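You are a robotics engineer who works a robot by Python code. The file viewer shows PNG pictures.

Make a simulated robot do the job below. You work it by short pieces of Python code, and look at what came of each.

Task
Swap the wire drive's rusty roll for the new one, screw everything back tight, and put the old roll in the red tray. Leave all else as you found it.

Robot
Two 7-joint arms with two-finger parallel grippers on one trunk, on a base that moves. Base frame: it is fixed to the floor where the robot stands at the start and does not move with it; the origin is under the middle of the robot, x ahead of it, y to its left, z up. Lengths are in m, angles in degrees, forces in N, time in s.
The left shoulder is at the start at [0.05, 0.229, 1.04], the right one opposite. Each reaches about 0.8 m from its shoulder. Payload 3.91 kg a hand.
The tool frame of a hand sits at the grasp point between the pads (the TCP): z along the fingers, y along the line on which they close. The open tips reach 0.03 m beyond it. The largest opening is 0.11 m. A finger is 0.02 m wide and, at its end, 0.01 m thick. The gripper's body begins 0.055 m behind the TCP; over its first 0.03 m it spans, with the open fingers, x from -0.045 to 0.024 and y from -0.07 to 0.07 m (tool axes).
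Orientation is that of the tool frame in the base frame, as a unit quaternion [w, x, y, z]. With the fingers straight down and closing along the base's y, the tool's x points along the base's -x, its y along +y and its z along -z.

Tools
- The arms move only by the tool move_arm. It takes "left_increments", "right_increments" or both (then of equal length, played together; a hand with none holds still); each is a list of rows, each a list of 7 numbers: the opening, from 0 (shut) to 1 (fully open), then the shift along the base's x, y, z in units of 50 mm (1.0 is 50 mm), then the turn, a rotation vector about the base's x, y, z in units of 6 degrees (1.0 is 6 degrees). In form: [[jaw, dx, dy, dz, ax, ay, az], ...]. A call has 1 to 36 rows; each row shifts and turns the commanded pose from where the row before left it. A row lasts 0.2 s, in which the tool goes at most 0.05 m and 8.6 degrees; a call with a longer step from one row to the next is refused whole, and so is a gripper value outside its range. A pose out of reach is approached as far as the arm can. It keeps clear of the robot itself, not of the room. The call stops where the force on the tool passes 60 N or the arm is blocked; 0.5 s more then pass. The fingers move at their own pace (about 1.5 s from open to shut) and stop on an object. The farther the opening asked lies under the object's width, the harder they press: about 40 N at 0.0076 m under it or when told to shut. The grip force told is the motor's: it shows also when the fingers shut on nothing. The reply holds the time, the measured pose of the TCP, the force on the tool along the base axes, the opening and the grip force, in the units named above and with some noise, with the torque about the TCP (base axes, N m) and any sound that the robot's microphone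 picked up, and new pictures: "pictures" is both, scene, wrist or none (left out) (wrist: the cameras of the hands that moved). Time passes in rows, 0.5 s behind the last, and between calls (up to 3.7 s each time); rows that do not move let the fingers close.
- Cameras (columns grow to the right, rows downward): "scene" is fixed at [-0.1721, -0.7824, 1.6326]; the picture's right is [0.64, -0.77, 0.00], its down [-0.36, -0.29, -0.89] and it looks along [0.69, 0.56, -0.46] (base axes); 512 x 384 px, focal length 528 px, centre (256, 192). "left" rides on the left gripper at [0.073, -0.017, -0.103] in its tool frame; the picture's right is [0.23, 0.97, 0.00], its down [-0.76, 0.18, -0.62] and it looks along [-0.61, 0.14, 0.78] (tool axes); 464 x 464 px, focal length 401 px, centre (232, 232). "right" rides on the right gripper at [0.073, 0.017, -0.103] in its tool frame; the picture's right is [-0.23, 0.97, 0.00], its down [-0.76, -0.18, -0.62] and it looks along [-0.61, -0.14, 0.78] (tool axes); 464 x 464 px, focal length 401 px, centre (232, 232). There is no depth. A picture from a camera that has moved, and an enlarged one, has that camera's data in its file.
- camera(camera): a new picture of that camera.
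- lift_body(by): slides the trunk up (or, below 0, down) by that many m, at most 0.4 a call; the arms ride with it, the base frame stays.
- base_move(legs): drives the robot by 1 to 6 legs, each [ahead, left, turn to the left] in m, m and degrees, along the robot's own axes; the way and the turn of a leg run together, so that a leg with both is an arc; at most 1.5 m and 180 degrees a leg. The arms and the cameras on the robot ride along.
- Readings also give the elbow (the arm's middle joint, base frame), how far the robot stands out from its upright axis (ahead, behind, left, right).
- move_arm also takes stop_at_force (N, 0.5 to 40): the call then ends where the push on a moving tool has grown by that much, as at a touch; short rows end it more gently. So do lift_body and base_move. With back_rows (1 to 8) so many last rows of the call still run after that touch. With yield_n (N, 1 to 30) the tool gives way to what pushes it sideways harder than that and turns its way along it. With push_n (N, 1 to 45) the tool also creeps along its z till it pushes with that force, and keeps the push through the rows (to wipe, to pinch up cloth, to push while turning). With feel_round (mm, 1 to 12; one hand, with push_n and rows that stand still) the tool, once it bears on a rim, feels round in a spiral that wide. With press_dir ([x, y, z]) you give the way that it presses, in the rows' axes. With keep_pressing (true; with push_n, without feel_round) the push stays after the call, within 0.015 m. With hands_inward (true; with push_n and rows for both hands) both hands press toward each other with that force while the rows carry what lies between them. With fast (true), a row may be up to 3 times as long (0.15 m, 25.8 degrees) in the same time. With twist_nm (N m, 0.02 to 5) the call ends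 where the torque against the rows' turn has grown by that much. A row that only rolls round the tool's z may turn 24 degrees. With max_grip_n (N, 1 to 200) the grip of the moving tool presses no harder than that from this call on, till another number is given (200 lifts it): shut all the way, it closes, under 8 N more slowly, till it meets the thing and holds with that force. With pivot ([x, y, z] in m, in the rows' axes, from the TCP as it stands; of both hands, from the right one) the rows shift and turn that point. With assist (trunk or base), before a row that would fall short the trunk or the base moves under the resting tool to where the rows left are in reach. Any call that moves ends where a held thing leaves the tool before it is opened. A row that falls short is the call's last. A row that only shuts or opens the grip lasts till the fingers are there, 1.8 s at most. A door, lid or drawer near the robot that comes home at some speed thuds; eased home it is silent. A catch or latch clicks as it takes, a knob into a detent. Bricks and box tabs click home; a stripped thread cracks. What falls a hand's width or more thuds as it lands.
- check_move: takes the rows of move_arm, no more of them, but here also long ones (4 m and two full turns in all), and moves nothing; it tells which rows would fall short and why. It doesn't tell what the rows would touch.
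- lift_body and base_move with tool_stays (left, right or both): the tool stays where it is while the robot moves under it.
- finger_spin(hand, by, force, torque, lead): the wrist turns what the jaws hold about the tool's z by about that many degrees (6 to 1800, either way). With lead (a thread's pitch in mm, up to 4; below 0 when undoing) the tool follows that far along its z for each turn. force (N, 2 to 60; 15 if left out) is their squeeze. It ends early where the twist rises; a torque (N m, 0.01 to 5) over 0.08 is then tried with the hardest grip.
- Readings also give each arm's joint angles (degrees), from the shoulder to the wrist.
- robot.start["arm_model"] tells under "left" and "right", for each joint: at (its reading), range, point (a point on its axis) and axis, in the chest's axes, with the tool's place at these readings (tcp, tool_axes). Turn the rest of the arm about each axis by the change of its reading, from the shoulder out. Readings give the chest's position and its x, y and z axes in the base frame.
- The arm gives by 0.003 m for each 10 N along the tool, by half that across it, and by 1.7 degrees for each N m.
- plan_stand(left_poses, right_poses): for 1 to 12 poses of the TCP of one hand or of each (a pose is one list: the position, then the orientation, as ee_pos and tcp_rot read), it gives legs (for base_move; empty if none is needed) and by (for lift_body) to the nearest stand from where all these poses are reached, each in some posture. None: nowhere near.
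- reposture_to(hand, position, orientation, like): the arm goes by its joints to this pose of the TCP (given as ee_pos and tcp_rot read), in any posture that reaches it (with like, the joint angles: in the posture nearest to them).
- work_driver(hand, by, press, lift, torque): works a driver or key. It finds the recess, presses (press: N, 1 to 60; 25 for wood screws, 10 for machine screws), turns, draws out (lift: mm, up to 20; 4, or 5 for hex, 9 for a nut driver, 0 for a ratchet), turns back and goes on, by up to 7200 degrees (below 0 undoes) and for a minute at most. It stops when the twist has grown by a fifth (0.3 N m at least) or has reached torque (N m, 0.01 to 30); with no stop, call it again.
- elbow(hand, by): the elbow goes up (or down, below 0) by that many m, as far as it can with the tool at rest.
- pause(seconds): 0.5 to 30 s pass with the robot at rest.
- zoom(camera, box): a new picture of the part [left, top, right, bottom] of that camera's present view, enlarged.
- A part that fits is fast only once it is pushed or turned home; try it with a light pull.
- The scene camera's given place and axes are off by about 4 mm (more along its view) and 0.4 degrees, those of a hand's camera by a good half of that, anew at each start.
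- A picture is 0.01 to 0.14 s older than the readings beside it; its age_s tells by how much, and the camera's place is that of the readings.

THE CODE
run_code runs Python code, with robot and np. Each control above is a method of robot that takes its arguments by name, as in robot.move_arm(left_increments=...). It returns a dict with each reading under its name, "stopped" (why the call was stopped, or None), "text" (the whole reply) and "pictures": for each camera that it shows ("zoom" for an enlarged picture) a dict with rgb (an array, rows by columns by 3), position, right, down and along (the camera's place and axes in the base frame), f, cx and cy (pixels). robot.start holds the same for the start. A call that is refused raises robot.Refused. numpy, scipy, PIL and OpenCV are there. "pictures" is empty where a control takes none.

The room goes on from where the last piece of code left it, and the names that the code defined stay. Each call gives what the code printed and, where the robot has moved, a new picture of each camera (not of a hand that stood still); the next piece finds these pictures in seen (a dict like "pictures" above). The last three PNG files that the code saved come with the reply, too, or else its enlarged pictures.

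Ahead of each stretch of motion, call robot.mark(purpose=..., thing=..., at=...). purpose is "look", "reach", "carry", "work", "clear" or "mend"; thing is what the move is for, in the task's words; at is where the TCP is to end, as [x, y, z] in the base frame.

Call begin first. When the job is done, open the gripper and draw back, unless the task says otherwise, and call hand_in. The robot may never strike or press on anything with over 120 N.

Request:
begin()

```text
The code runs in /workdir/runs/start0.
time: 0.0
left_ee_pos: [0.3457, 0.0683, 1.1808]
left_tcp_rot: [0.0, -0.001, 1.0, -0.001]
left_ft_force: [0.3, 0.0, 0.5]
left_wrist_torque: [0.02, -0.01, -0.02]
left_finger_gap: 0.1099
left_grasp_force: 0.1
left_joint angles: [129.9, 21.8, -78.3, 86.4, 129.1, -115.2, 77.8]
left_elbow: [0.2756, 0.3236, 1.2301]
right_ee_pos: [0.3727, -0.1873, 1.0853]
right_tcp_rot: [0.0, 0.0, 1.0, 0.0]
right_ft_force: [0.9, -0.7, 1.1]
right_wrist_torque: [0.0, 0.01, 0.04]
right_finger_gap: 0.1102
right_grasp_force: 0.0
right_joint angles: [113.9, 44.5, -74.2, 105.5, -62.5, 115.2, -110.3]
right_elbow: [0.2654, -0.4351, 1.1425]
trunk travel left (down, up): [-0.26, 0.243]
robot x, y, heading: [-0.003, 0.0019, 0.1]
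stands out: [0.417, 0.295, 0.392, 0.5]
chest position: [-0.0011, 0.0005, 1.0401]
chest axes: [[1.0, 0.0, 0.0], [0.0, 1.0, 0.0], [0.0, 0.0, 1.0]]
at 0 s; pictures: scene, right, left
```

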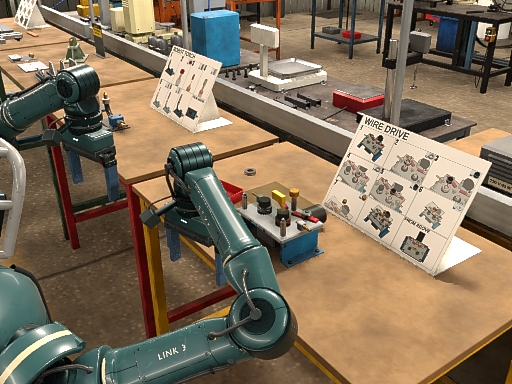

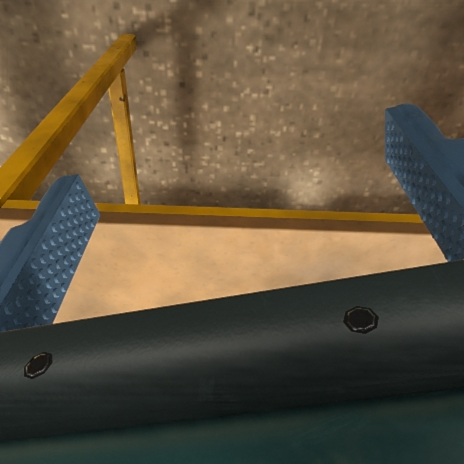

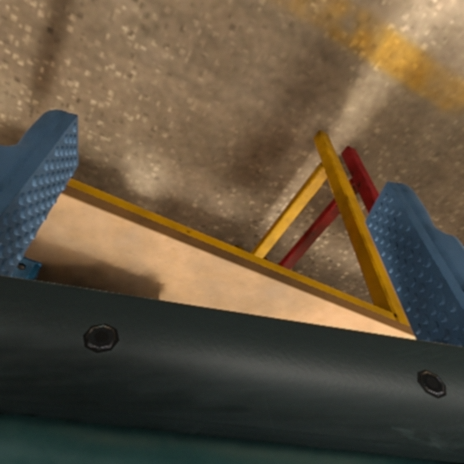

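```python
from PIL import Image
def save(p,name,scale=1):
    im=Image.fromarray(np.asarray(p['rgb']).astype(np.uint8))
    if scale!=1: im=im.resize((int(im.width*scale),int(im.height*scale)),Image.LANCZOS)
    im.save(name)
r=robot.zoom(camera='scene',box=[320,105,500,285]); z1=r['pictures']['zoom']; print(z1['rgb'].shape, {k:v for k,v in z1.items() if k!='rgb'})
save(z1,'card.png',2)
r=robot.zoom(camera='scene',box=[210,155,340,275]); z2=r['pictures']['zoom']; save(z2,'drive.png',2)
print(r['text'])
print(robot.start.keys()); print(robot.start['arm_model'])
```

```text
(384, 512, 3) {'position': array([-0.1721, -0.7824,  1.6326]), 'right': array([ 0.636 , -0.7717,  0.    ]), 'down': array([-0.3553, -0.2929, -0.8877]), 'along': array([ 0.685 ,  0.5646, -0.4605]), 'f': 1125.4, 'cx': -34.1, 'cy': 185.6, 'age_s': 0.044}
3.20 times; it has an f, cx and cy of its own
dict_keys(['stopped', 'text', 'time', 'left_ee_pos', 'left_tcp_rot', 'left_ft_force', 'left_wrist_torque', 'left_finger_gap', 'left_grasp_force', 'left_joint angles', 'left_elbow', 'right_ee_pos', 'right_tcp_rot', 'right_ft_force', 'right_wrist_torque', 'right_finger_gap', 'right_grasp_force', 'right_joint angles', 'right_elbow', 'trunk travel left (down, up)', 'robot x, y, heading', 'stands out', 'chest position', 'chest axes', 'pictures', 'arm_model'])
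{'left': {'at': [129.89, 21.84, -78.27, 86.42, 129.06, -115.17, 77.78], 'range': [[-66.0, 170.0], [-23.0, 147.0], [-147.0, 147.0], [2.0, 144.0], [-164.0, 164.0], [-115.0, 115.0], [-172.0, 172.0]], 'point': [[0.05, 0.1646, 0.0], [0.05, 0.229, 0.0], [0.1162, 0.2636, 0.0554], [0.2738, 0.3262, 0.1923], [0.3063, 0.2499, 0.2446], [0.3458, 0.0696, 0.3315], [0.3458, 0.0695, 0.2765]], 'axis': [[0.0, -1.0, 0.0], [-0.6413, 0.0, 0.7673], [-0.7122, -0.3721, -0.5953], [0.686, -0.1887, -0.7027], [-0.1933, 0.8838, -0.426], [-0.9769, -0.2135, 0.0004], [0.0002, 0.0009, 1.0]], 'slides': [False, False, False, False, False, False, False], 'tcp': [0.3457, 0.0694, 0.1415], 'tool_axes': [[-1.0, -0.0018, 0.0002], [-0.0018, 1.0, -0.0009], [-0.0002, -0.0009, -1.0]]}, 'right': {'at': [113.88, 44.53, -74.23, 105.54, -62.51, 115.16, -110.29], 'range': [[-66.0, 170.0], [-23.0, 147.0], [-147.0, 147.0], [2.0, 144.0], [-164.0, 164.0], [-115.0, 115.0], [-172.0, 172.0]], 'point': [[0.05, -0.1646, 0.0], [0.05, -0.229, 0.0], [0.1106, -0.2942, 0.0268], [0.2622, -0.4327, 0.0999], [0.3077, -0.361, 0.1491], [0.3717, -0.1878, 0.2358], [0.3717, -0.1878, 0.1808]], 'axis': [[0.0, -1.0, 0.0], [0.4047, 0.0, -0.9144], [0.6519, -0.7012, 0.2886], [-0.5638, -0.1937, 0.8029], [0.314, 0.8489, 0.4253], [-0.9379, 0.3469, 0.0], [0.0, 0.0001, -1.0]], 'slides': [False, False, False, False, False, False, False], 'tcp': [0.3717, -0.1878, 0.0458], 'tool_axes': [[-1.0, 0.0001, 0.0], [0.0001, 1.0, 0.0001], [0.0, 0.0001, -1.0]]}}
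at 0 s; pictures: card.png, drive.png
```

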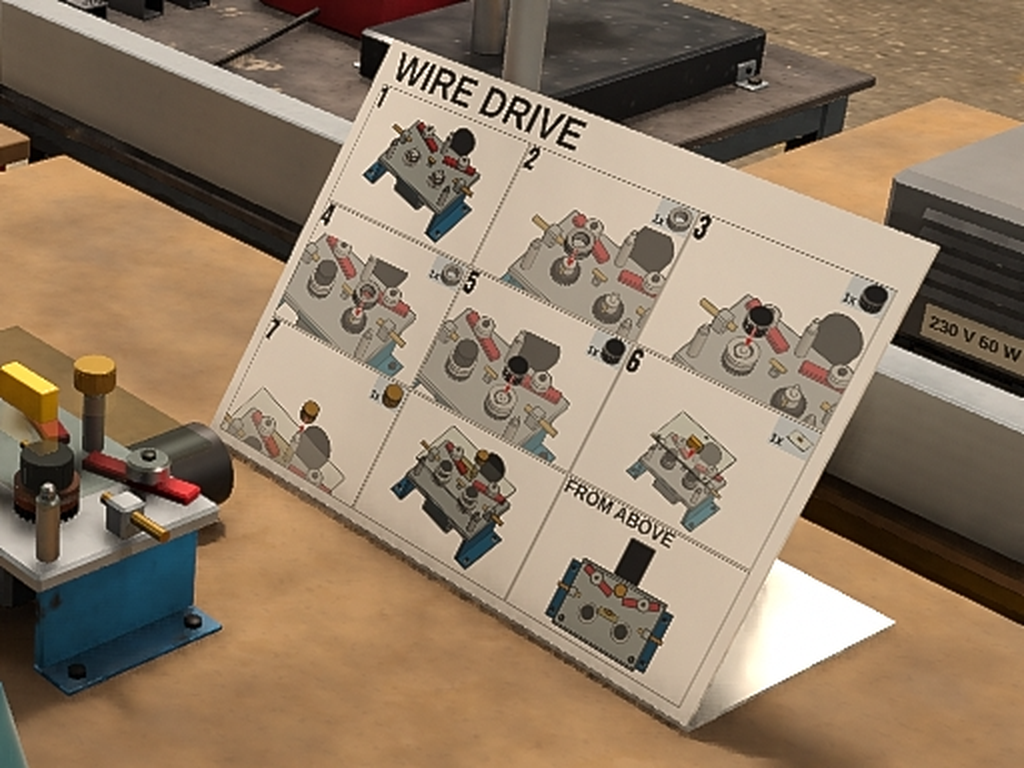

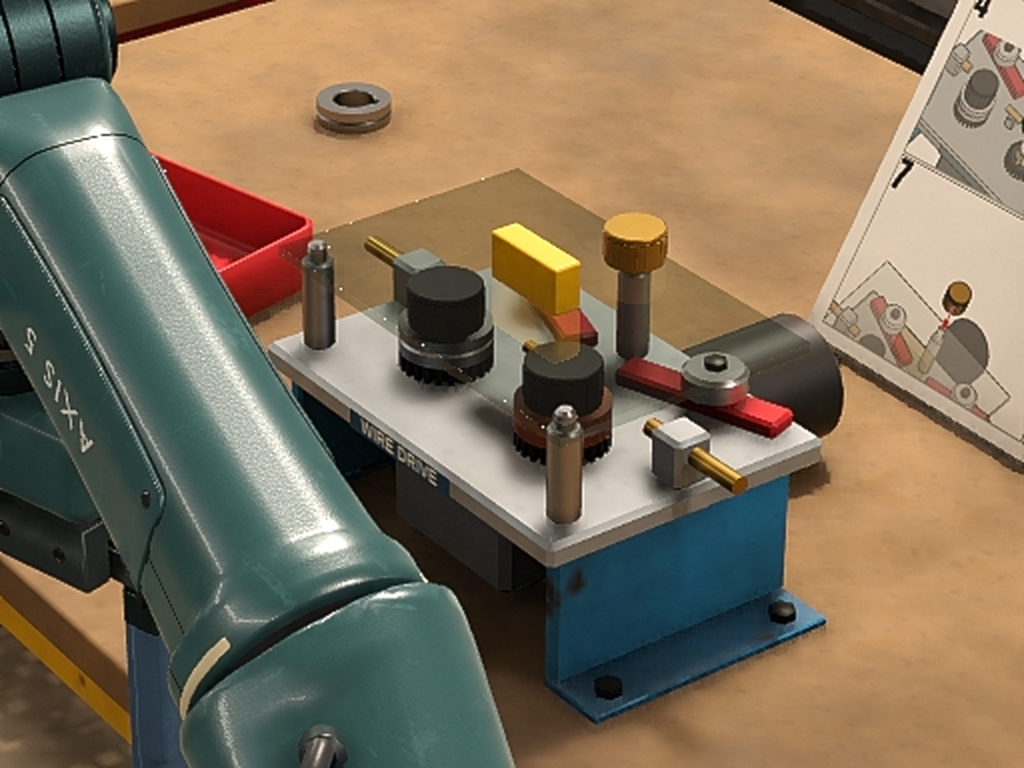

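```python
def zoom(cam,box,name,scale=2):
    r=robot.zoom(camera=cam,box=box); p=r['pictures']['zoom']; save(p,name,scale); return p
zoom('scene',[340,120,425,184],'c1.png')
zoom('scene',[400,140,485,204],'c2.png')
zoom('scene',[325,155,410,219],'c3.png')
```

```text
at 0 s; pictures: c1.png, c2.png, c3.png
```

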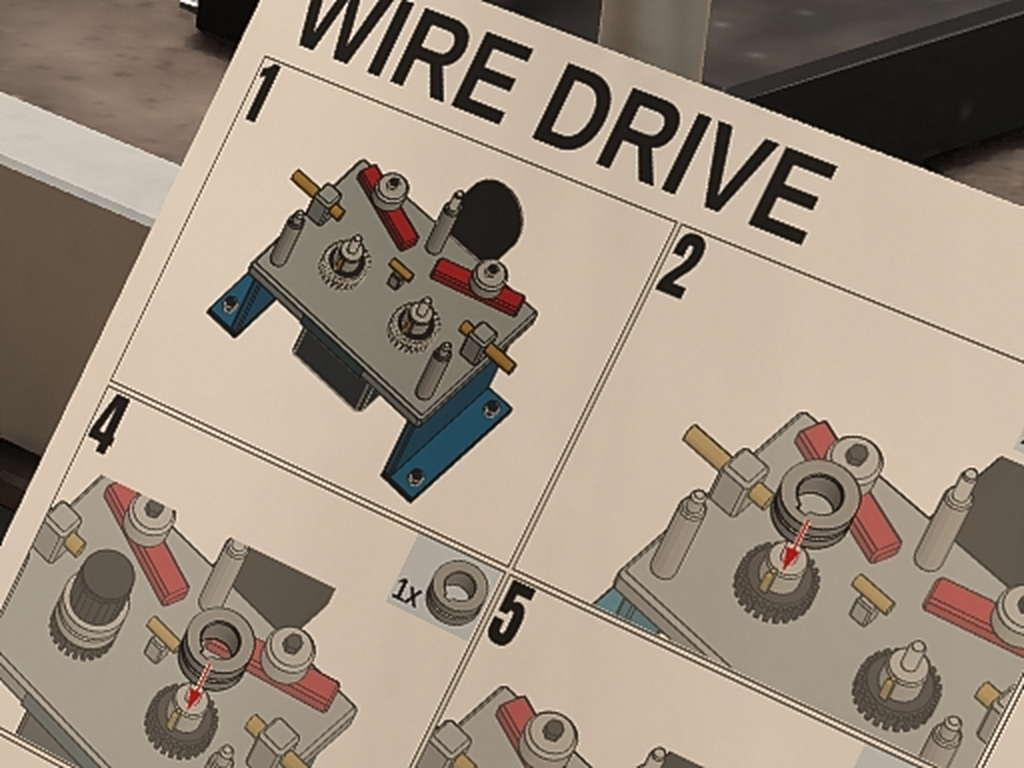

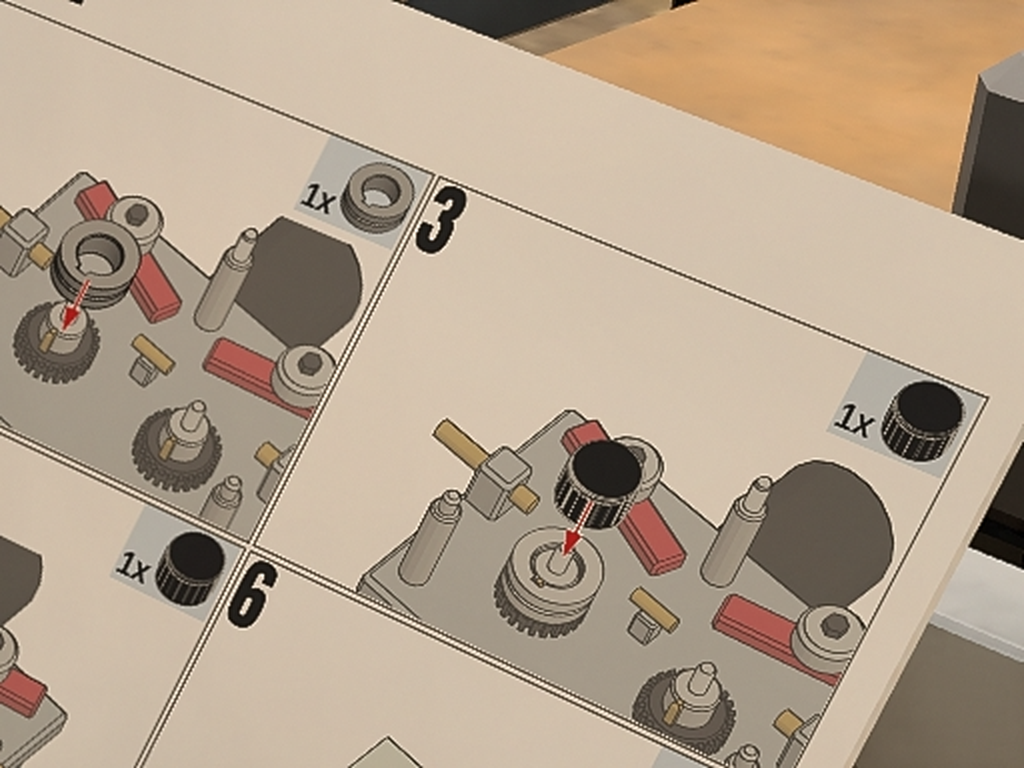

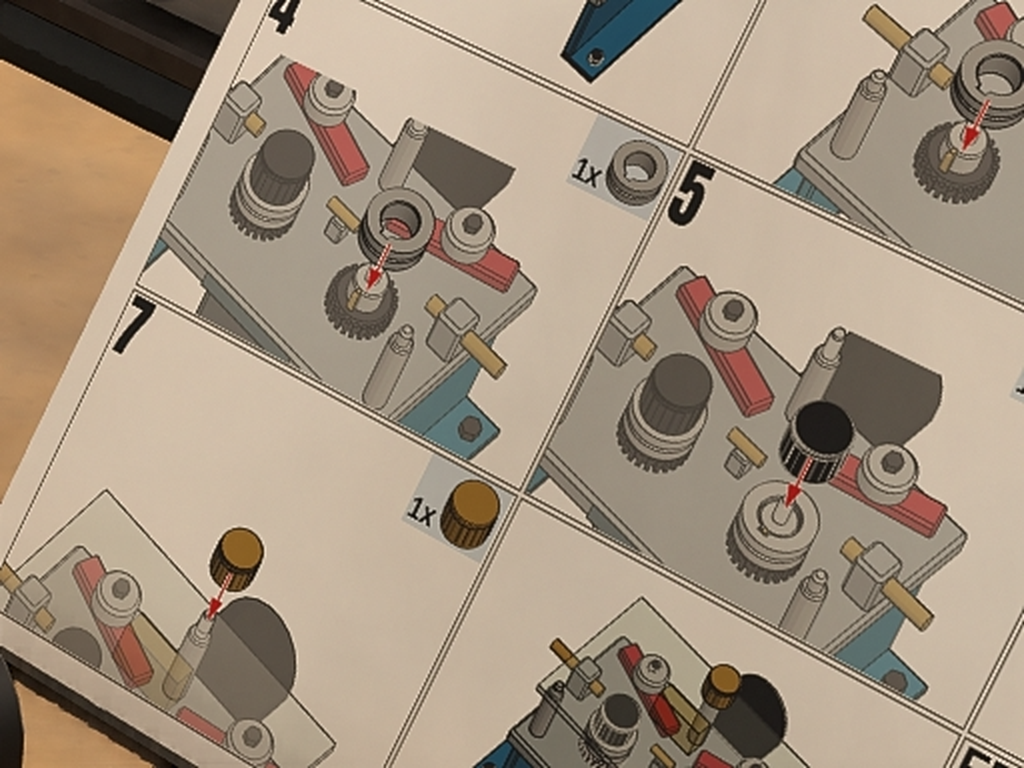

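```python
zoom('scene',[360,195,445,259],'c4.png')
zA=zoom('scene',[240,178,325,242],'d1.png')
zB=zoom('scene',[215,155,280,204],'d2.png')
```

```text
at 0 s; pictures: c4.png, d1.png, d2.png
```

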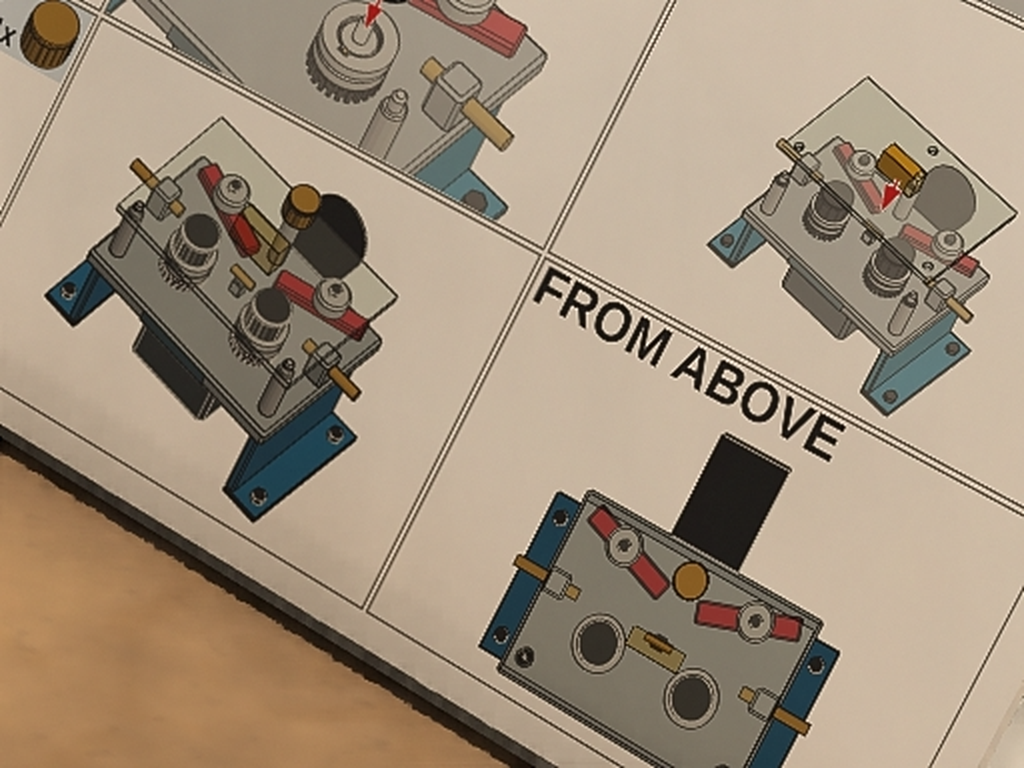

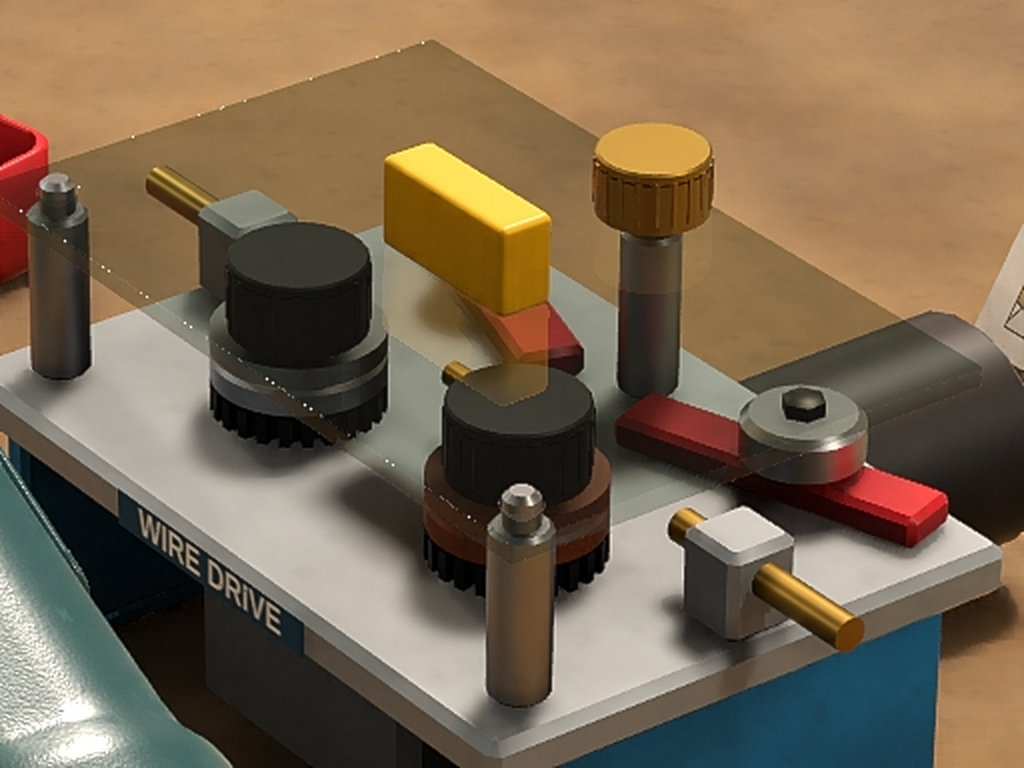

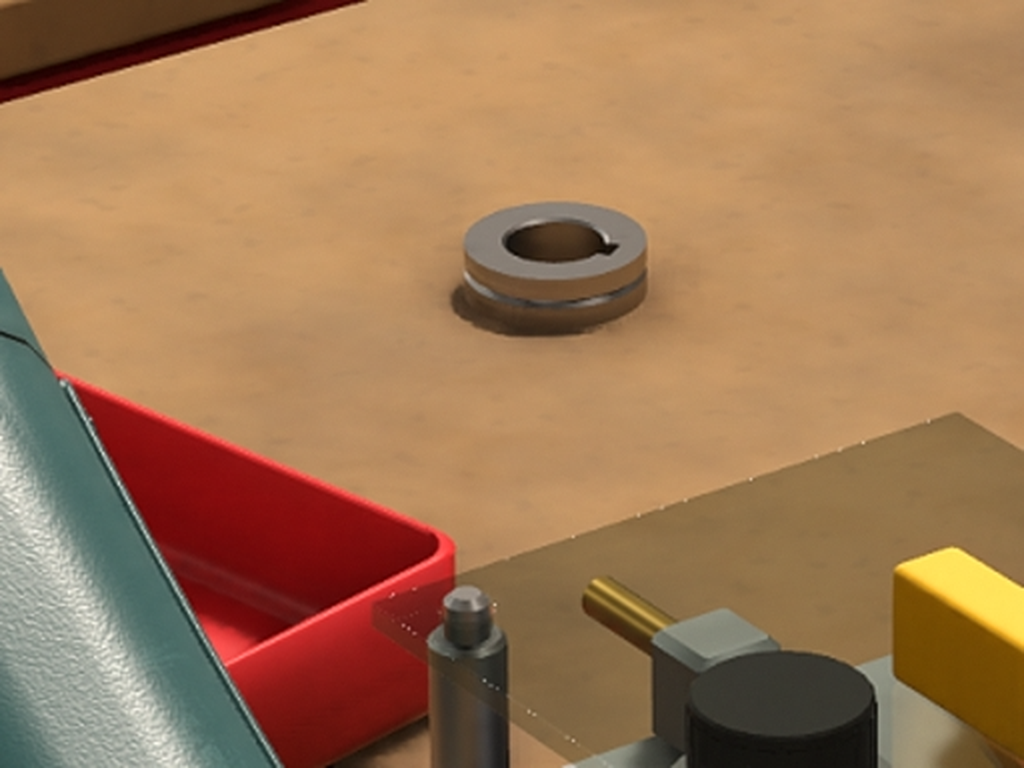

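```python
def ray(p,u,v):
    d=np.array(p['along'])+np.array(p['right'])*(u-p['cx'])/p['f']+np.array(p['down'])*(v-p['cy'])/p['f']
    return np.array(p['position'],float), d/np.linalg.norm(d)
def onz(p,u,v,z):
    o,d=ray(p,u,v); return o+d*(z-o[2])/d[2]
def proj(p,X):
    d=np.array(X)-np.array(p['position']); a=d@np.array(p['along'])
    return np.array([p['cx']+p['f']*(d@np.array(p['right']))/a, p['cy']+p['f']*(d@np.array(p['down']))/a])
def tri(*rays):
    A=np.zeros((3,3));b=np.zeros(3)
    for o,d in rays:
        M=np.eye(3)-np.outer(d,d);A+=M;b+=M@o
    X=np.linalg.solve(A,b)
    return X,[np.linalg.norm((np.eye(3)-np.outer(d,d))@(X-o)) for o,d in rays]
np.set_printoptions(precision=4,suppress=True)
zS=zoom('scene',[110,160,190,220],'s1.png')
zL=zoom('left',[320,230,440,350],'l1.png')
zL2=zoom('left',[0,200,120,320],'l2.png')
print(zL['rgb'].shape)
```

```text
(464, 464, 3)
at 0 s; pictures: s1.png, l1.png, l2.png
```

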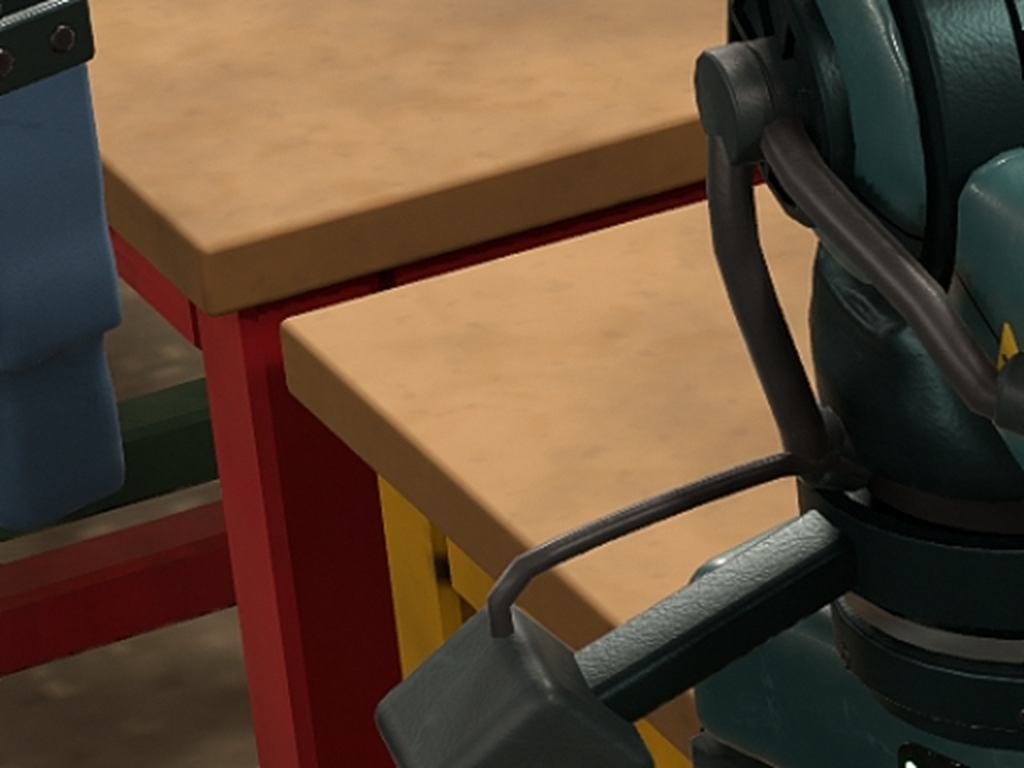

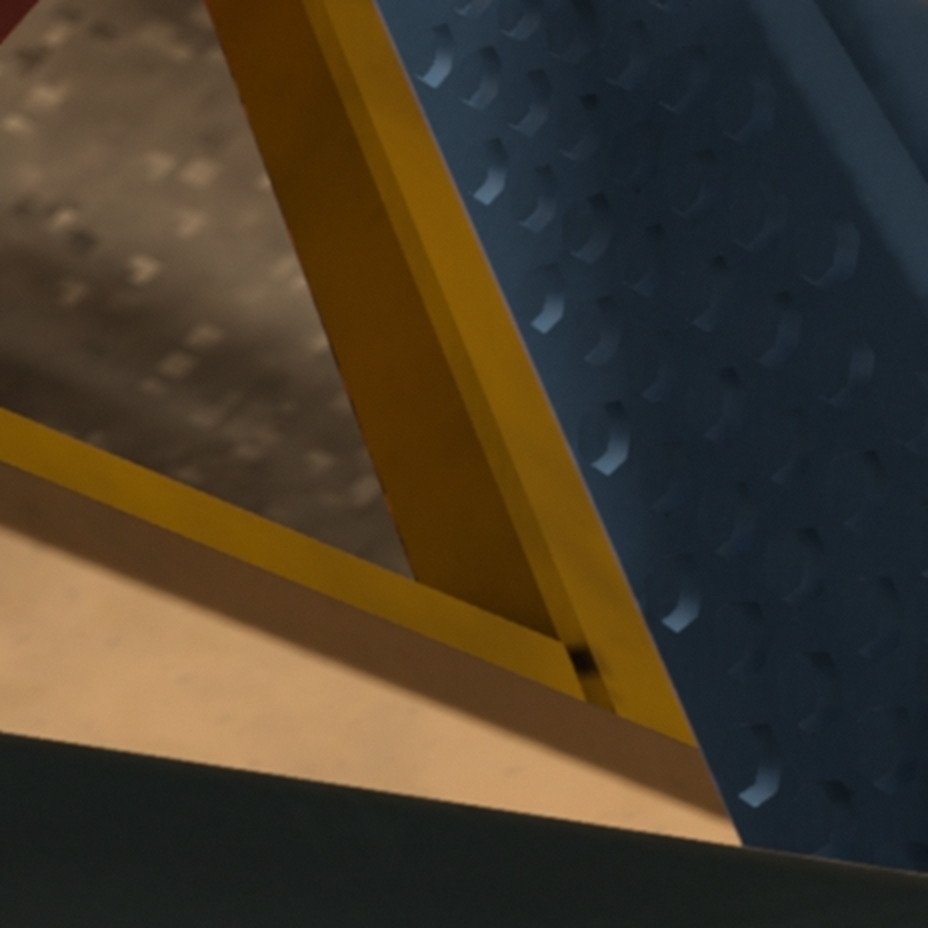

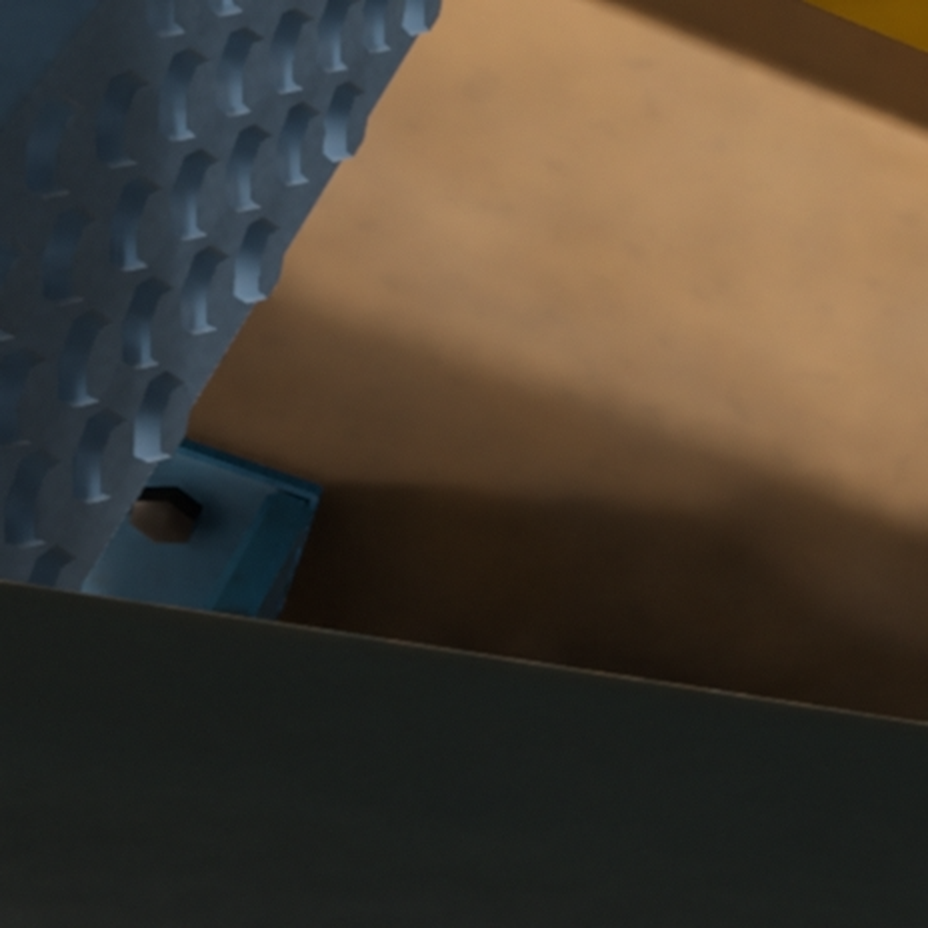

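```python
X,e=tri(ray(z2,608/2,683/2),ray(zL2,163/2,520/2)); print(X,e)
X2,e=tri(ray(z2,546/2,683/2),ray(zL2,322/2,487/2)); print(X2,e)
X3,e=tri(ray(zS,441/2,572/2),ray(zL,580/2,660/2)); print(X3,e)
for zt in [X2[2]]:
    print('corner',onz(zS,282/2,321/2,zt), onz(zS,600/2,618/2,zt))
    print('edge L',onz(zL,0,523/2,zt),onz(zL,730/2,815/2,zt), onz(zL2,600/2,0,zt))
    print('edge R',onz(robot.start['pictures']['right'],100,222,zt),onz(robot.start['pictures']['right'],420,232,zt))
    print('foot',onz(z2,598/2,722/2,zt),onz(z2,826/2,625/2,zt))
    print('roll',onz(zB,556/2,295/2,zt))
    print('tray',onz(zB,440/2,710/2,zt))
    print('card',onz(z1,690/2,730/2,zt),onz(z1,212/2,432/2,zt),onz(z1,895/2,622/2,zt))
```

```text
[ 0.7289 -0.1506  0.8659] [np.float64(4.532440324066712e-05), np.float64(4.5324403240682085e-05)]
[ 0.7226 -0.125   0.8577] [np.float64(0.00022094930744053997), np.float64(0.00022094930744031473)]
[0.7933 0.5002 0.7757] [np.float64(0.001053809043278595), np.float64(0.0010538090432785864)]
corner [0.7605 0.5121 0.8577] [0.7086 0.3303 0.8577]
edge L [0.6989 0.2943 0.8577] [0.751  0.4857 0.8577] [ 0.5976 -0.0738  0.8577]
edge R [ 0.5109 -0.3602  0.8577] [ 0.5999 -0.0375  0.8577]
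foot [ 0.7148 -0.1564  0.8577] [ 0.8282 -0.1882  0.8577]
roll [1.0723 0.2685 0.8577]
tray [0.9118 0.1635 0.8577]
card [ 0.9125 -0.4504  0.8577] [ 1.0348 -0.0456  0.8577] [ 1.0989 -0.503   0.8577]
at 0 s; pictures: none, as the robot has not moved
```

```python
th=np.radians(-15.8); e1=np.array([np.cos(th),np.sin(th),0]); e2=np.array([-np.sin(th),np.cos(th),0])
def onplane(p,u,v,P0,n):
    o,d=ray(p,u,v); return o+d*((P0-o)@n)/(d@n)
def above(p,u,v,xy):
    o,d=ray(p,u,v); X,e=tri((o,d),(np.array([xy[0],xy[1],0.]),np.array([0,0,1.]))); return X,e
print(above(z2,546/2,567/2,X2))
P=onplane(zA,497/2,745/2,X2,e1); print('plate corner',P)
zp=P[2]
for zp in [0.936,0.94]:
  print(zp)
  pr=onz(zA,519/2,690/2,zp); pl=onz(zA,61/2,366/2,zp); pb=onz(zA,648/2,383/2,zp)
  print('posts',pr,pl,pb, np.linalg.norm(pr-pl), np.degrees(np.arctan2(*(pl-pr)[:2])))
  print('shoulder',above(zA,521/2,530/2,pr),'pin top',above(zA,521/2,492/2,pr))
  print('nut top',above(zA,654/2,150/2,pb),'nut bot',above(zA,654/2,208/2,pb))
  g1=onz(zA,517/2,548/2,zp); g2=onz(zA,299/2,400/2,zp); print('gears',g1,g2)
  print('cap top',above(zA,519/2,398/2,g1),above(zA,299/2,254/2,g2))
print(robot.plan_stand(right_poses=[[0.84,-0.07,1.02,0,0,1,0],[0.78,-0.09,0.96,0,0,1,0]],left_poses=[[1.072,0.2685,0.88,0,0,1,0],[0.78,-0.09,0.96,0,0,1,0],[0.85,0.24,0.9,0,0,1,0]])['text'])
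```

```text
(array([ 0.7222, -0.1245,  0.9126]), [np.float64(0.0005310173328970694), np.float64(0.0005310173328971375)])
plate corner [ 0.7221 -0.1266  0.9238]
0.936
posts [ 0.7264 -0.1287  0.936 ] [0.7703 0.0332 0.936 ] [ 0.8481 -0.0735  0.936 ] 0.16772137355905725 15.17375437637855
shoulder (array([ 0.7262, -0.1285,  0.9743]), [np.float64(0.00024953025255151375), np.float64(0.0002495302525515019)]) pin top (array([ 0.7261, -0.1284,  0.9832]), [np.float64(0.0003558780962402051), np.float64(0.000355878096240343)])
nut top (array([ 0.8479, -0.0733,  0.9948]), [np.float64(0.00031058114326763055), np.float64(0.00031058114326780966)]) nut bot (array([ 0.848 , -0.0735,  0.9804]), [np.float64(6.984616906418151e-05), np.float64(6.984616906397072e-05)])
gears [ 0.7717 -0.0941  0.936 ] [ 0.7922 -0.0179  0.936 ]
cap top (array([ 0.7716, -0.094 ,  0.9729]), [np.float64(0.0002220852136127349), np.float64(0.00022208521361267994)]) (array([ 0.7921, -0.0178,  0.973 ]), [np.float64(0.0001417923403316551), np.float64(0.00014179234033167475)])
0.94
posts [ 0.7212 -0.1325  0.94  ] [0.7648 0.0285 0.94  ] [ 0.8422 -0.0776  0.94  ] 0.16675828786535038 15.17375437637851
shoulder (array([ 0.7211, -0.1323,  0.9781]), [np.float64(0.00024809740585301013), np.float64(0.00024809740585298817)]) pin top (array([ 0.721 , -0.1322,  0.987 ]), [np.float64(0.0003538345814757508), np.float64(0.0003538345814757951)])
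nut top (array([ 0.842 , -0.0773,  0.9984]), [np.float64(0.0003087977315922668), np.float64(0.000308797731592367)]) nut bot (array([ 0.8422, -0.0775,  0.9841]), [np.float64(6.944510004851561e-05), np.float64(6.944510004844206e-05)])
gears [ 0.7663 -0.0981  0.94  ] [ 0.7867 -0.0223  0.94  ]
cap top (array([ 0.7662, -0.0979,  0.9767]), [np.float64(0.00022080996116586484), np.float64(0.00022080996116591133)]) (array([ 0.7866, -0.0222,  0.9768]), [np.float64(0.00014097814371768239), np.float64(0.0001409781437175807)])
legs: [[0.525, 0.15, 0.0], [0.0, 0.0, -15.0]]
by: 0.1
at 0 s; pictures: scene
```

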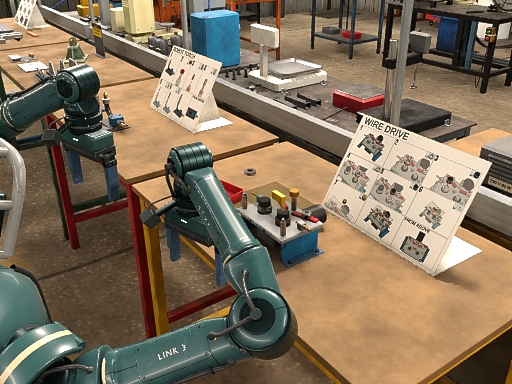

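```python
from scipy.spatial.transform import Rotation as Rot
S=robot.start
for dx in [0.5,0.54,0.57,0.59]:
    d=(np.array([0.05+dx,0.229+0.07,0.885])-S['left_ee_pos'])/0.05
    r=robot.check_move(left_increments=[[1,*d,0,0,0]]); print(dx,r['text'])
zoom('scene',[0,100,200,384],'rob.png',2)
zp=0.923
pr=onz(zA,519/2,690/2,zp); pl=onz(zA,61/2,366/2,zp); pb=onz(zA,648/2,383/2,zp); g1=onz(zA,517/2,548/2,zp); g2=onz(zA,299/2,400/2,zp)
ab=lambda X: np.array([X@e1,X@e2,X[2]])
for n,X in dict(pr=pr,pl=pl,pb=pb,g1=g1,g2=g2).items(): print(n,X,ab(X))
print('nut top',above(zA,654/2,150/2,pb),'nut bot',above(zA,654/2,208/2,pb))
```

```text
0.5 every row is in reach
0.54 every row is in reach
0.57 every row is in reach
0.59 every row is in reach
pr [ 0.7431 -0.1165  0.923 ] [0.7468 0.0902 0.923 ]
pl [0.7878 0.0484 0.923 ] [0.7449 0.2611 0.923 ]
pb [ 0.8671 -0.0603  0.923 ] [0.8507 0.1781 0.923 ]
g1 [ 0.7893 -0.0813  0.923 ] [0.7816 0.1367 0.923 ]
g2 [ 0.8102 -0.0037  0.923 ] [0.7806 0.2171 0.923 ]
nut top (array([ 0.8669, -0.06  ,  0.9829]), [np.float64(0.00031637723121265526), np.float64(0.0003163772312127145)]) nut bot (array([ 0.8671, -0.0602,  0.9682]), [np.float64(7.114964336462833e-05), np.float64(7.114964336470359e-05)])
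at 0 s; pictures: scene, rob.png
```

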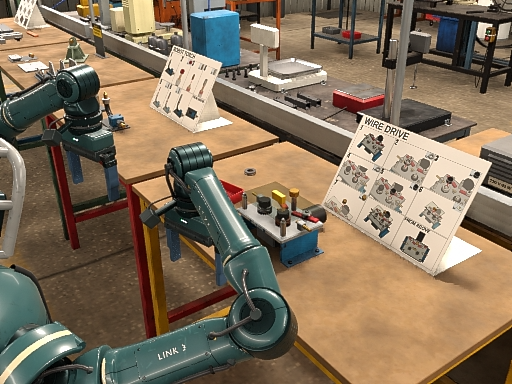

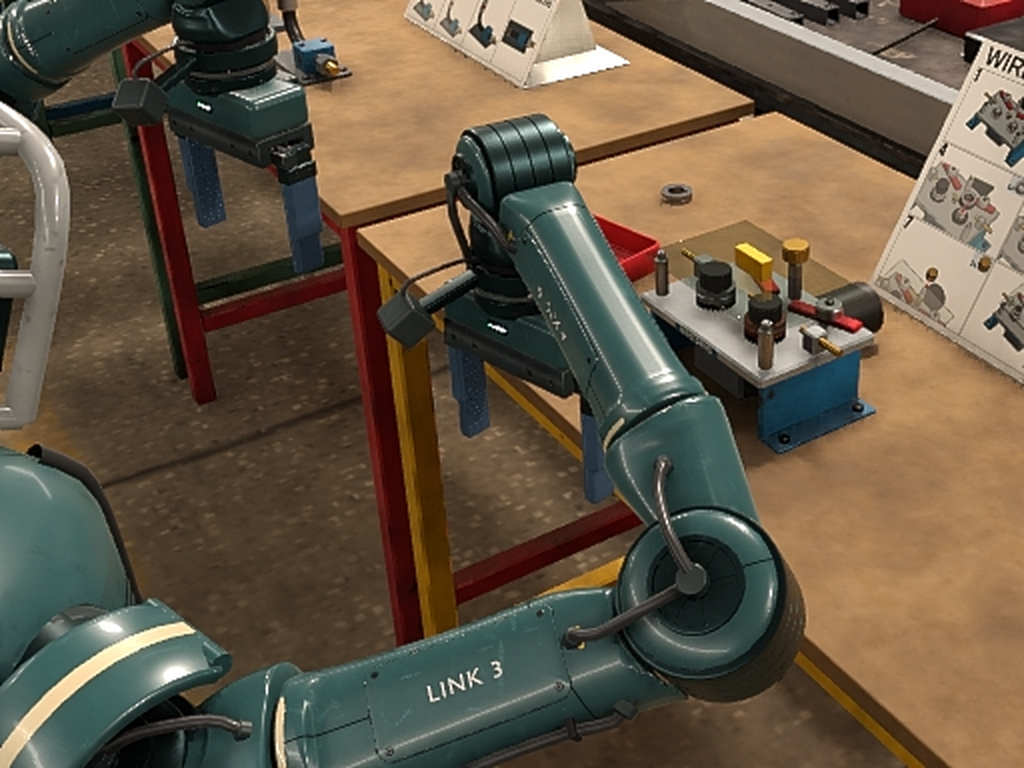

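```python
from scipy.optimize import least_squares
AM=S['arm_model']
def fk(h,q):
    m=AM[h]; R=np.eye(3); t=np.zeros(3); pts=[]
    for i in range(7):
        p=np.array(m['point'][i]); a=np.array(m['axis'][i]); a=a/np.linalg.norm(a)
        pts.append(R@p+t)
        Ri=Rot.from_rotvec(a*np.radians(q[i]-m['at'][i])).as_matrix()
        t=t+R@(p-Ri@p); R=R@Ri
    return R@np.array(m['tcp'])+t, R@np.array(m['tool_axes']).T, pts
def Rdown(yaw): return Rot.from_euler('z',yaw,degrees=True).as_matrix()@np.diag([-1.,1,-1])
def ik(h,p,R,q0):
    rg=np.array(AM[h]['range']); mid=rg.mean(1); hw=(rg[:,1]-rg[:,0])/2
    def f(q):
        a,b,_=fk(h,q); return np.r_[(a-p)*100,Rot.from_matrix(b@R.T).as_rotvec()*20,0.05*((q-mid)/hw)**3]
    s=least_squares(f,np.clip(q0,rg[:,0]+.1,rg[:,1]-.1),bounds=(rg[:,0],rg[:,1])); a,b,pts=fk(h,s.x)
    return s.x,np.linalg.norm(a-p),pts[3]
for st in [(0.35,0.25,1.14)]:
    st=np.array(st)
    for h,n,P in [('right','nut',[0.85,0.178,1.0]),('right','nutup',[0.85,0.178,1.07]),('right','cap',[0.78,0.137,0.975]),('right','park',[0.76,-0.1,0.895]),('left','old',[0.78,0.137,0.96]),('left','oldup',[0.78,0.137,1.05]),('left','tray',[0.78,0.48,0.9]),('left','new',[0.959,0.55,0.89]),('left','newup',[0.959,0.55,0.97])]:
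        q,e,el=ik(h,np.array(P)-st,Rdown(0),np.array(AM[h]['at'])); print(h,n,q.round(0),round(e,4),el+st)
def quat(R):
    x,y,z,w=Rot.from_matrix(R).as_quat(); return [w,x,y,z]
def pp(P): return [P[0]-0.35,P[1]-0.25,P[2],0,0,1,0]
print(robot.plan_stand(right_poses=[pp(P) for P in [[0.85,0.178,1.0],[0.78,0.137,0.975],[0.76,-0.1,0.895]]],left_poses=[pp(P) for P in [[0.78,0.137,0.96],[0.78,0.48,0.9],[0.959,0.55,0.89]]])['text'])
# keyway of the new roll
zt=0.8577
c=onz(zB,556/2,240/2,zt+0.012); k=onz(zB,613/2,248/2,zt+0.012); print(c,k,np.degrees(np.arctan2(*(k-c)[1::-1])),np.linalg.norm(k-c))
print(np.linalg.norm(onz(zB,464/2,240/2,zt+.012)-onz(zB,648/2,240/2,zt+.012)),np.linalg.norm(onz(zB,504/2,240/2,zt+.012)-onz(zB,607/2,240/2,zt+.012)))
```

```text
right nut [ 105.   21. -102.   84.  -76.   85. -119.] 0.0 [ 0.6873 -0.0741  1.2102]
right nutup [ 113.   20. -102.   81.  -68.   90. -122.] 0.0 [ 0.6758 -0.067   1.2528]
right cap [ 104.   34. -102.  106.  -80.   83. -110.] 0.0 [ 0.6609 -0.137   1.1988]
right park [  81.   72.  -90.  110.  -95.   83. -142.] 0.0 [ 0.5133 -0.2677  1.1227]
left old [ 96.  -6. -96.  74.  98. -86.  79.] 0.0 [0.7049 0.4274 1.1702]
left oldup [108.  -6. -94.  71. 109. -90.  76.] 0.0 [0.6916 0.4243 1.2321]
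left tray [ 86.  54. -95. 110.  85. -83.  56.] 0.0 [0.5989 0.7173 1.126 ]
left new [ 83.  33. -88.  52.  86. -85.  19.] 0.0 [0.6702 0.6289 1.1076]
left newup [ 94.  33. -94.  53.  93. -91.  20.] 0.0 [0.6698 0.6322 1.1558]
legs: [[0.15, 0.0, 0.0]]
by: 0.0
[1.0744 0.2701 0.8697] [1.0791 0.258  0.8697] -68.76805801545808 0.013077745191324002
0.04004305842716817 0.022415407706512635
at 0 s; pictures: scene
```

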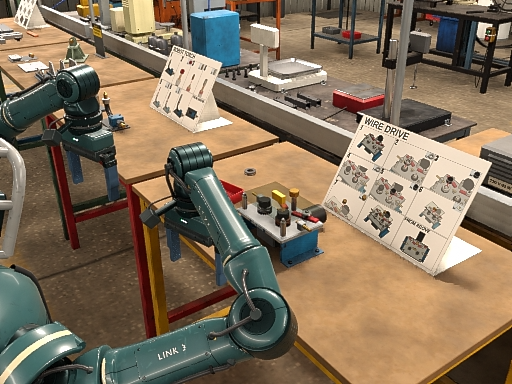

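```python
def W(a,b,z): return e1*a+e2*b+np.array([0,0,z])
q0=quat(Rdown(-15.8))
for a in [0.85,0.96,1.1,1.3,1.6]:
    r=robot.plan_stand(left_poses=[[*W(a,0.4,0.95),*q0]]); print(a,r['text'].replace('\n',' '))
```

```text
0.85 legs: [[0.45, 0.075, 0.0]] by: 0.0
0.96 legs: [[0.45, -0.075, 0.0], [0.0, 0.0, -15.0]] by: 0.0
1.1 legs: [[0.45, 0.225, 0.0], [0.0, 0.0, -90.0]] by: 0.1
1.3 legs: None by: None
1.6 legs: None by: None
at 0 s; pictures: scene
```

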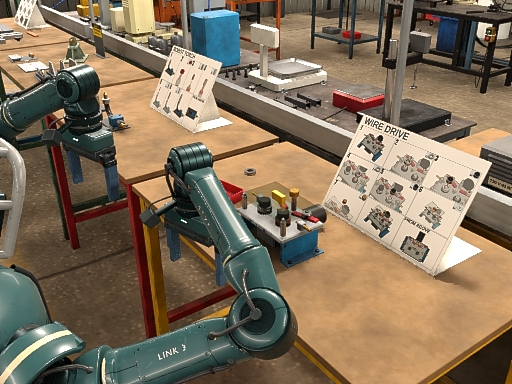

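```python
for P in [[-0.9,0.2,0.95],[-1.3,0.2,0.95],[0.2,1.5,0.95],[0.2,1.8,0.95],[-0.2,-1.4,0.95]]:
    r=robot.plan_stand(left_poses=[[*P,*q0]]); print(P,r['text'].replace('\n',' '))
```

```text
[-0.9, 0.2, 0.95] legs: [[-0.3, 0.0, 0.0], [0.0, 0.0, 60.0]] by: 0.0
[-1.3, 0.2, 0.95] legs: None by: None
[0.2, 1.5, 0.95] legs: [[0.0, 0.825, 0.0]] by: 0.0
[0.2, 1.8, 0.95] legs: [[0.0, 1.125, 0.0]] by: 0.0
[-0.2, -1.4, 0.95] legs: [[-0.45, -1.2, 0.0]] by: 0.0
at 0 s; pictures: scene
```

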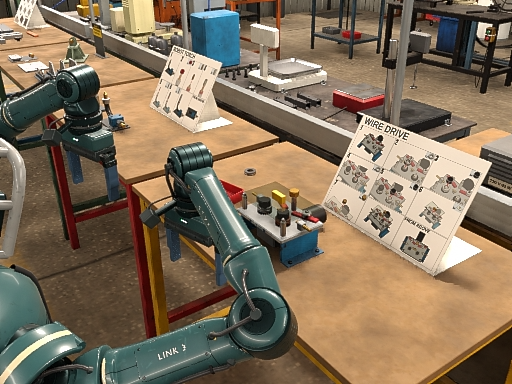

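```python
def brief(r):
    print(r['text'])
tgt=W(0.39,0.21,0)[:2]-np.array([-0.003,0.0019]); t=np.radians(-15.7)
V=np.array([[np.sin(t)/t,-(1-np.cos(t))/t],[(1-np.cos(t))/t,np.sin(t)/t]])
leg=np.linalg.solve(V,tgt); print(leg)
robot.mark(purpose='reach',thing='wire drive',at=list(W(0.766,0.02,1.185)))
r=robot.lift_body(by=0.1); print(r['stopped'])
r=robot.base_move(legs=[[float(leg[0]),float(leg[1]),-15.7]]); brief(r); last=r
```

```text
[0.4198 0.153 ]
None
time: 4.7
left_ee_pos: [0.782, 0.0597, 1.281]
left_tcp_rot: [0.0, 0.142, 0.99, 0.001]
left_ft_force: [1.0, 0.0, 0.9]
left_wrist_torque: [-0.03, 0.0, -0.03]
left_finger_gap: 0.1099
left_grasp_force: 0.0
left_joint angles: [129.9, 21.9, -78.3, 86.5, 129.1, -115.1, 77.8]
left_elbow: [0.7825, 0.3268, 1.3322]
right_ee_pos: [0.7341, -0.1934, 1.1858]
right_tcp_rot: [0.001, 0.142, 0.99, 0.0]
right_ft_force: [-0.2, 0.0, -0.7]
right_wrist_torque: [-0.02, 0.02, 0.02]
right_finger_gap: 0.1102
right_grasp_force: 0.0
right_joint angles: [113.9, 44.5, -74.3, 105.6, -62.5, 115.1, -110.3]
right_elbow: [0.5597, -0.3982, 1.2377]
trunk travel left (down, up): [-0.36, 0.143]
robot x, y, heading: [0.4281, 0.0918, -16.2]
stands out: [0.417, 0.295, 0.392, 0.5]
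chest position: [0.4297, 0.091, 1.1396]
chest axes: [[0.9594, -0.2821, -0.0003], [0.2821, 0.9594, 0.0001], [0.0003, -0.0002, 1.0]]
at 5 s; pictures: scene, right, left
```

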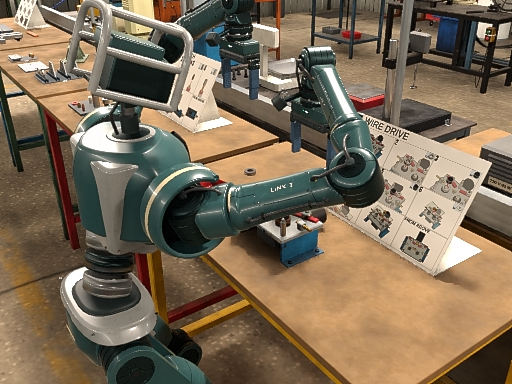

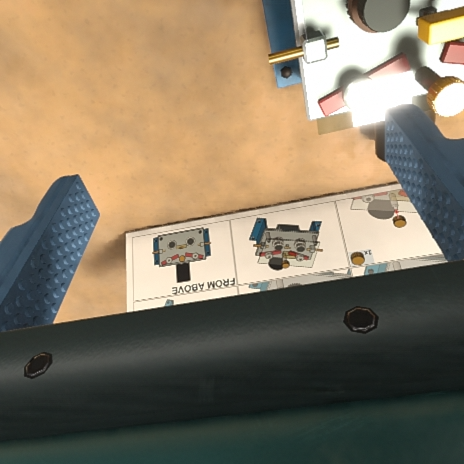

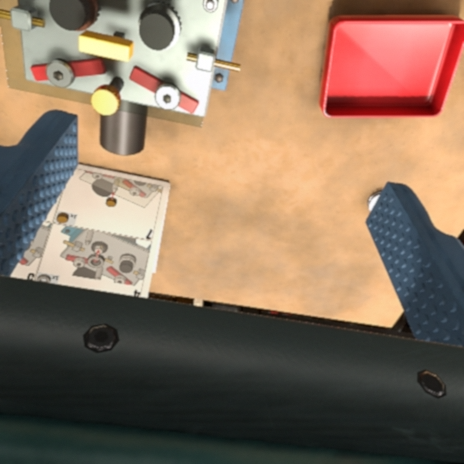

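```python
L0=seen['left']; R0=seen['right']
zL3=zoom('left',[30,0,190,160],'l3.png')
zR3=zoom('right',[324,0,464,140],'r3.png')
for u,v in [(335,17),(464,20),(322,112),(438,114)]:
    print(ab(onz(L0,u,v,zt+0.035)))
```

```text
[0.7252 0.3851 0.8927]
[0.6967 0.5253 0.8927]
[0.8303 0.4095 0.8927]
[0.8004 0.5544 0.8927]
at 5 s; pictures: l3.png, r3.png
```

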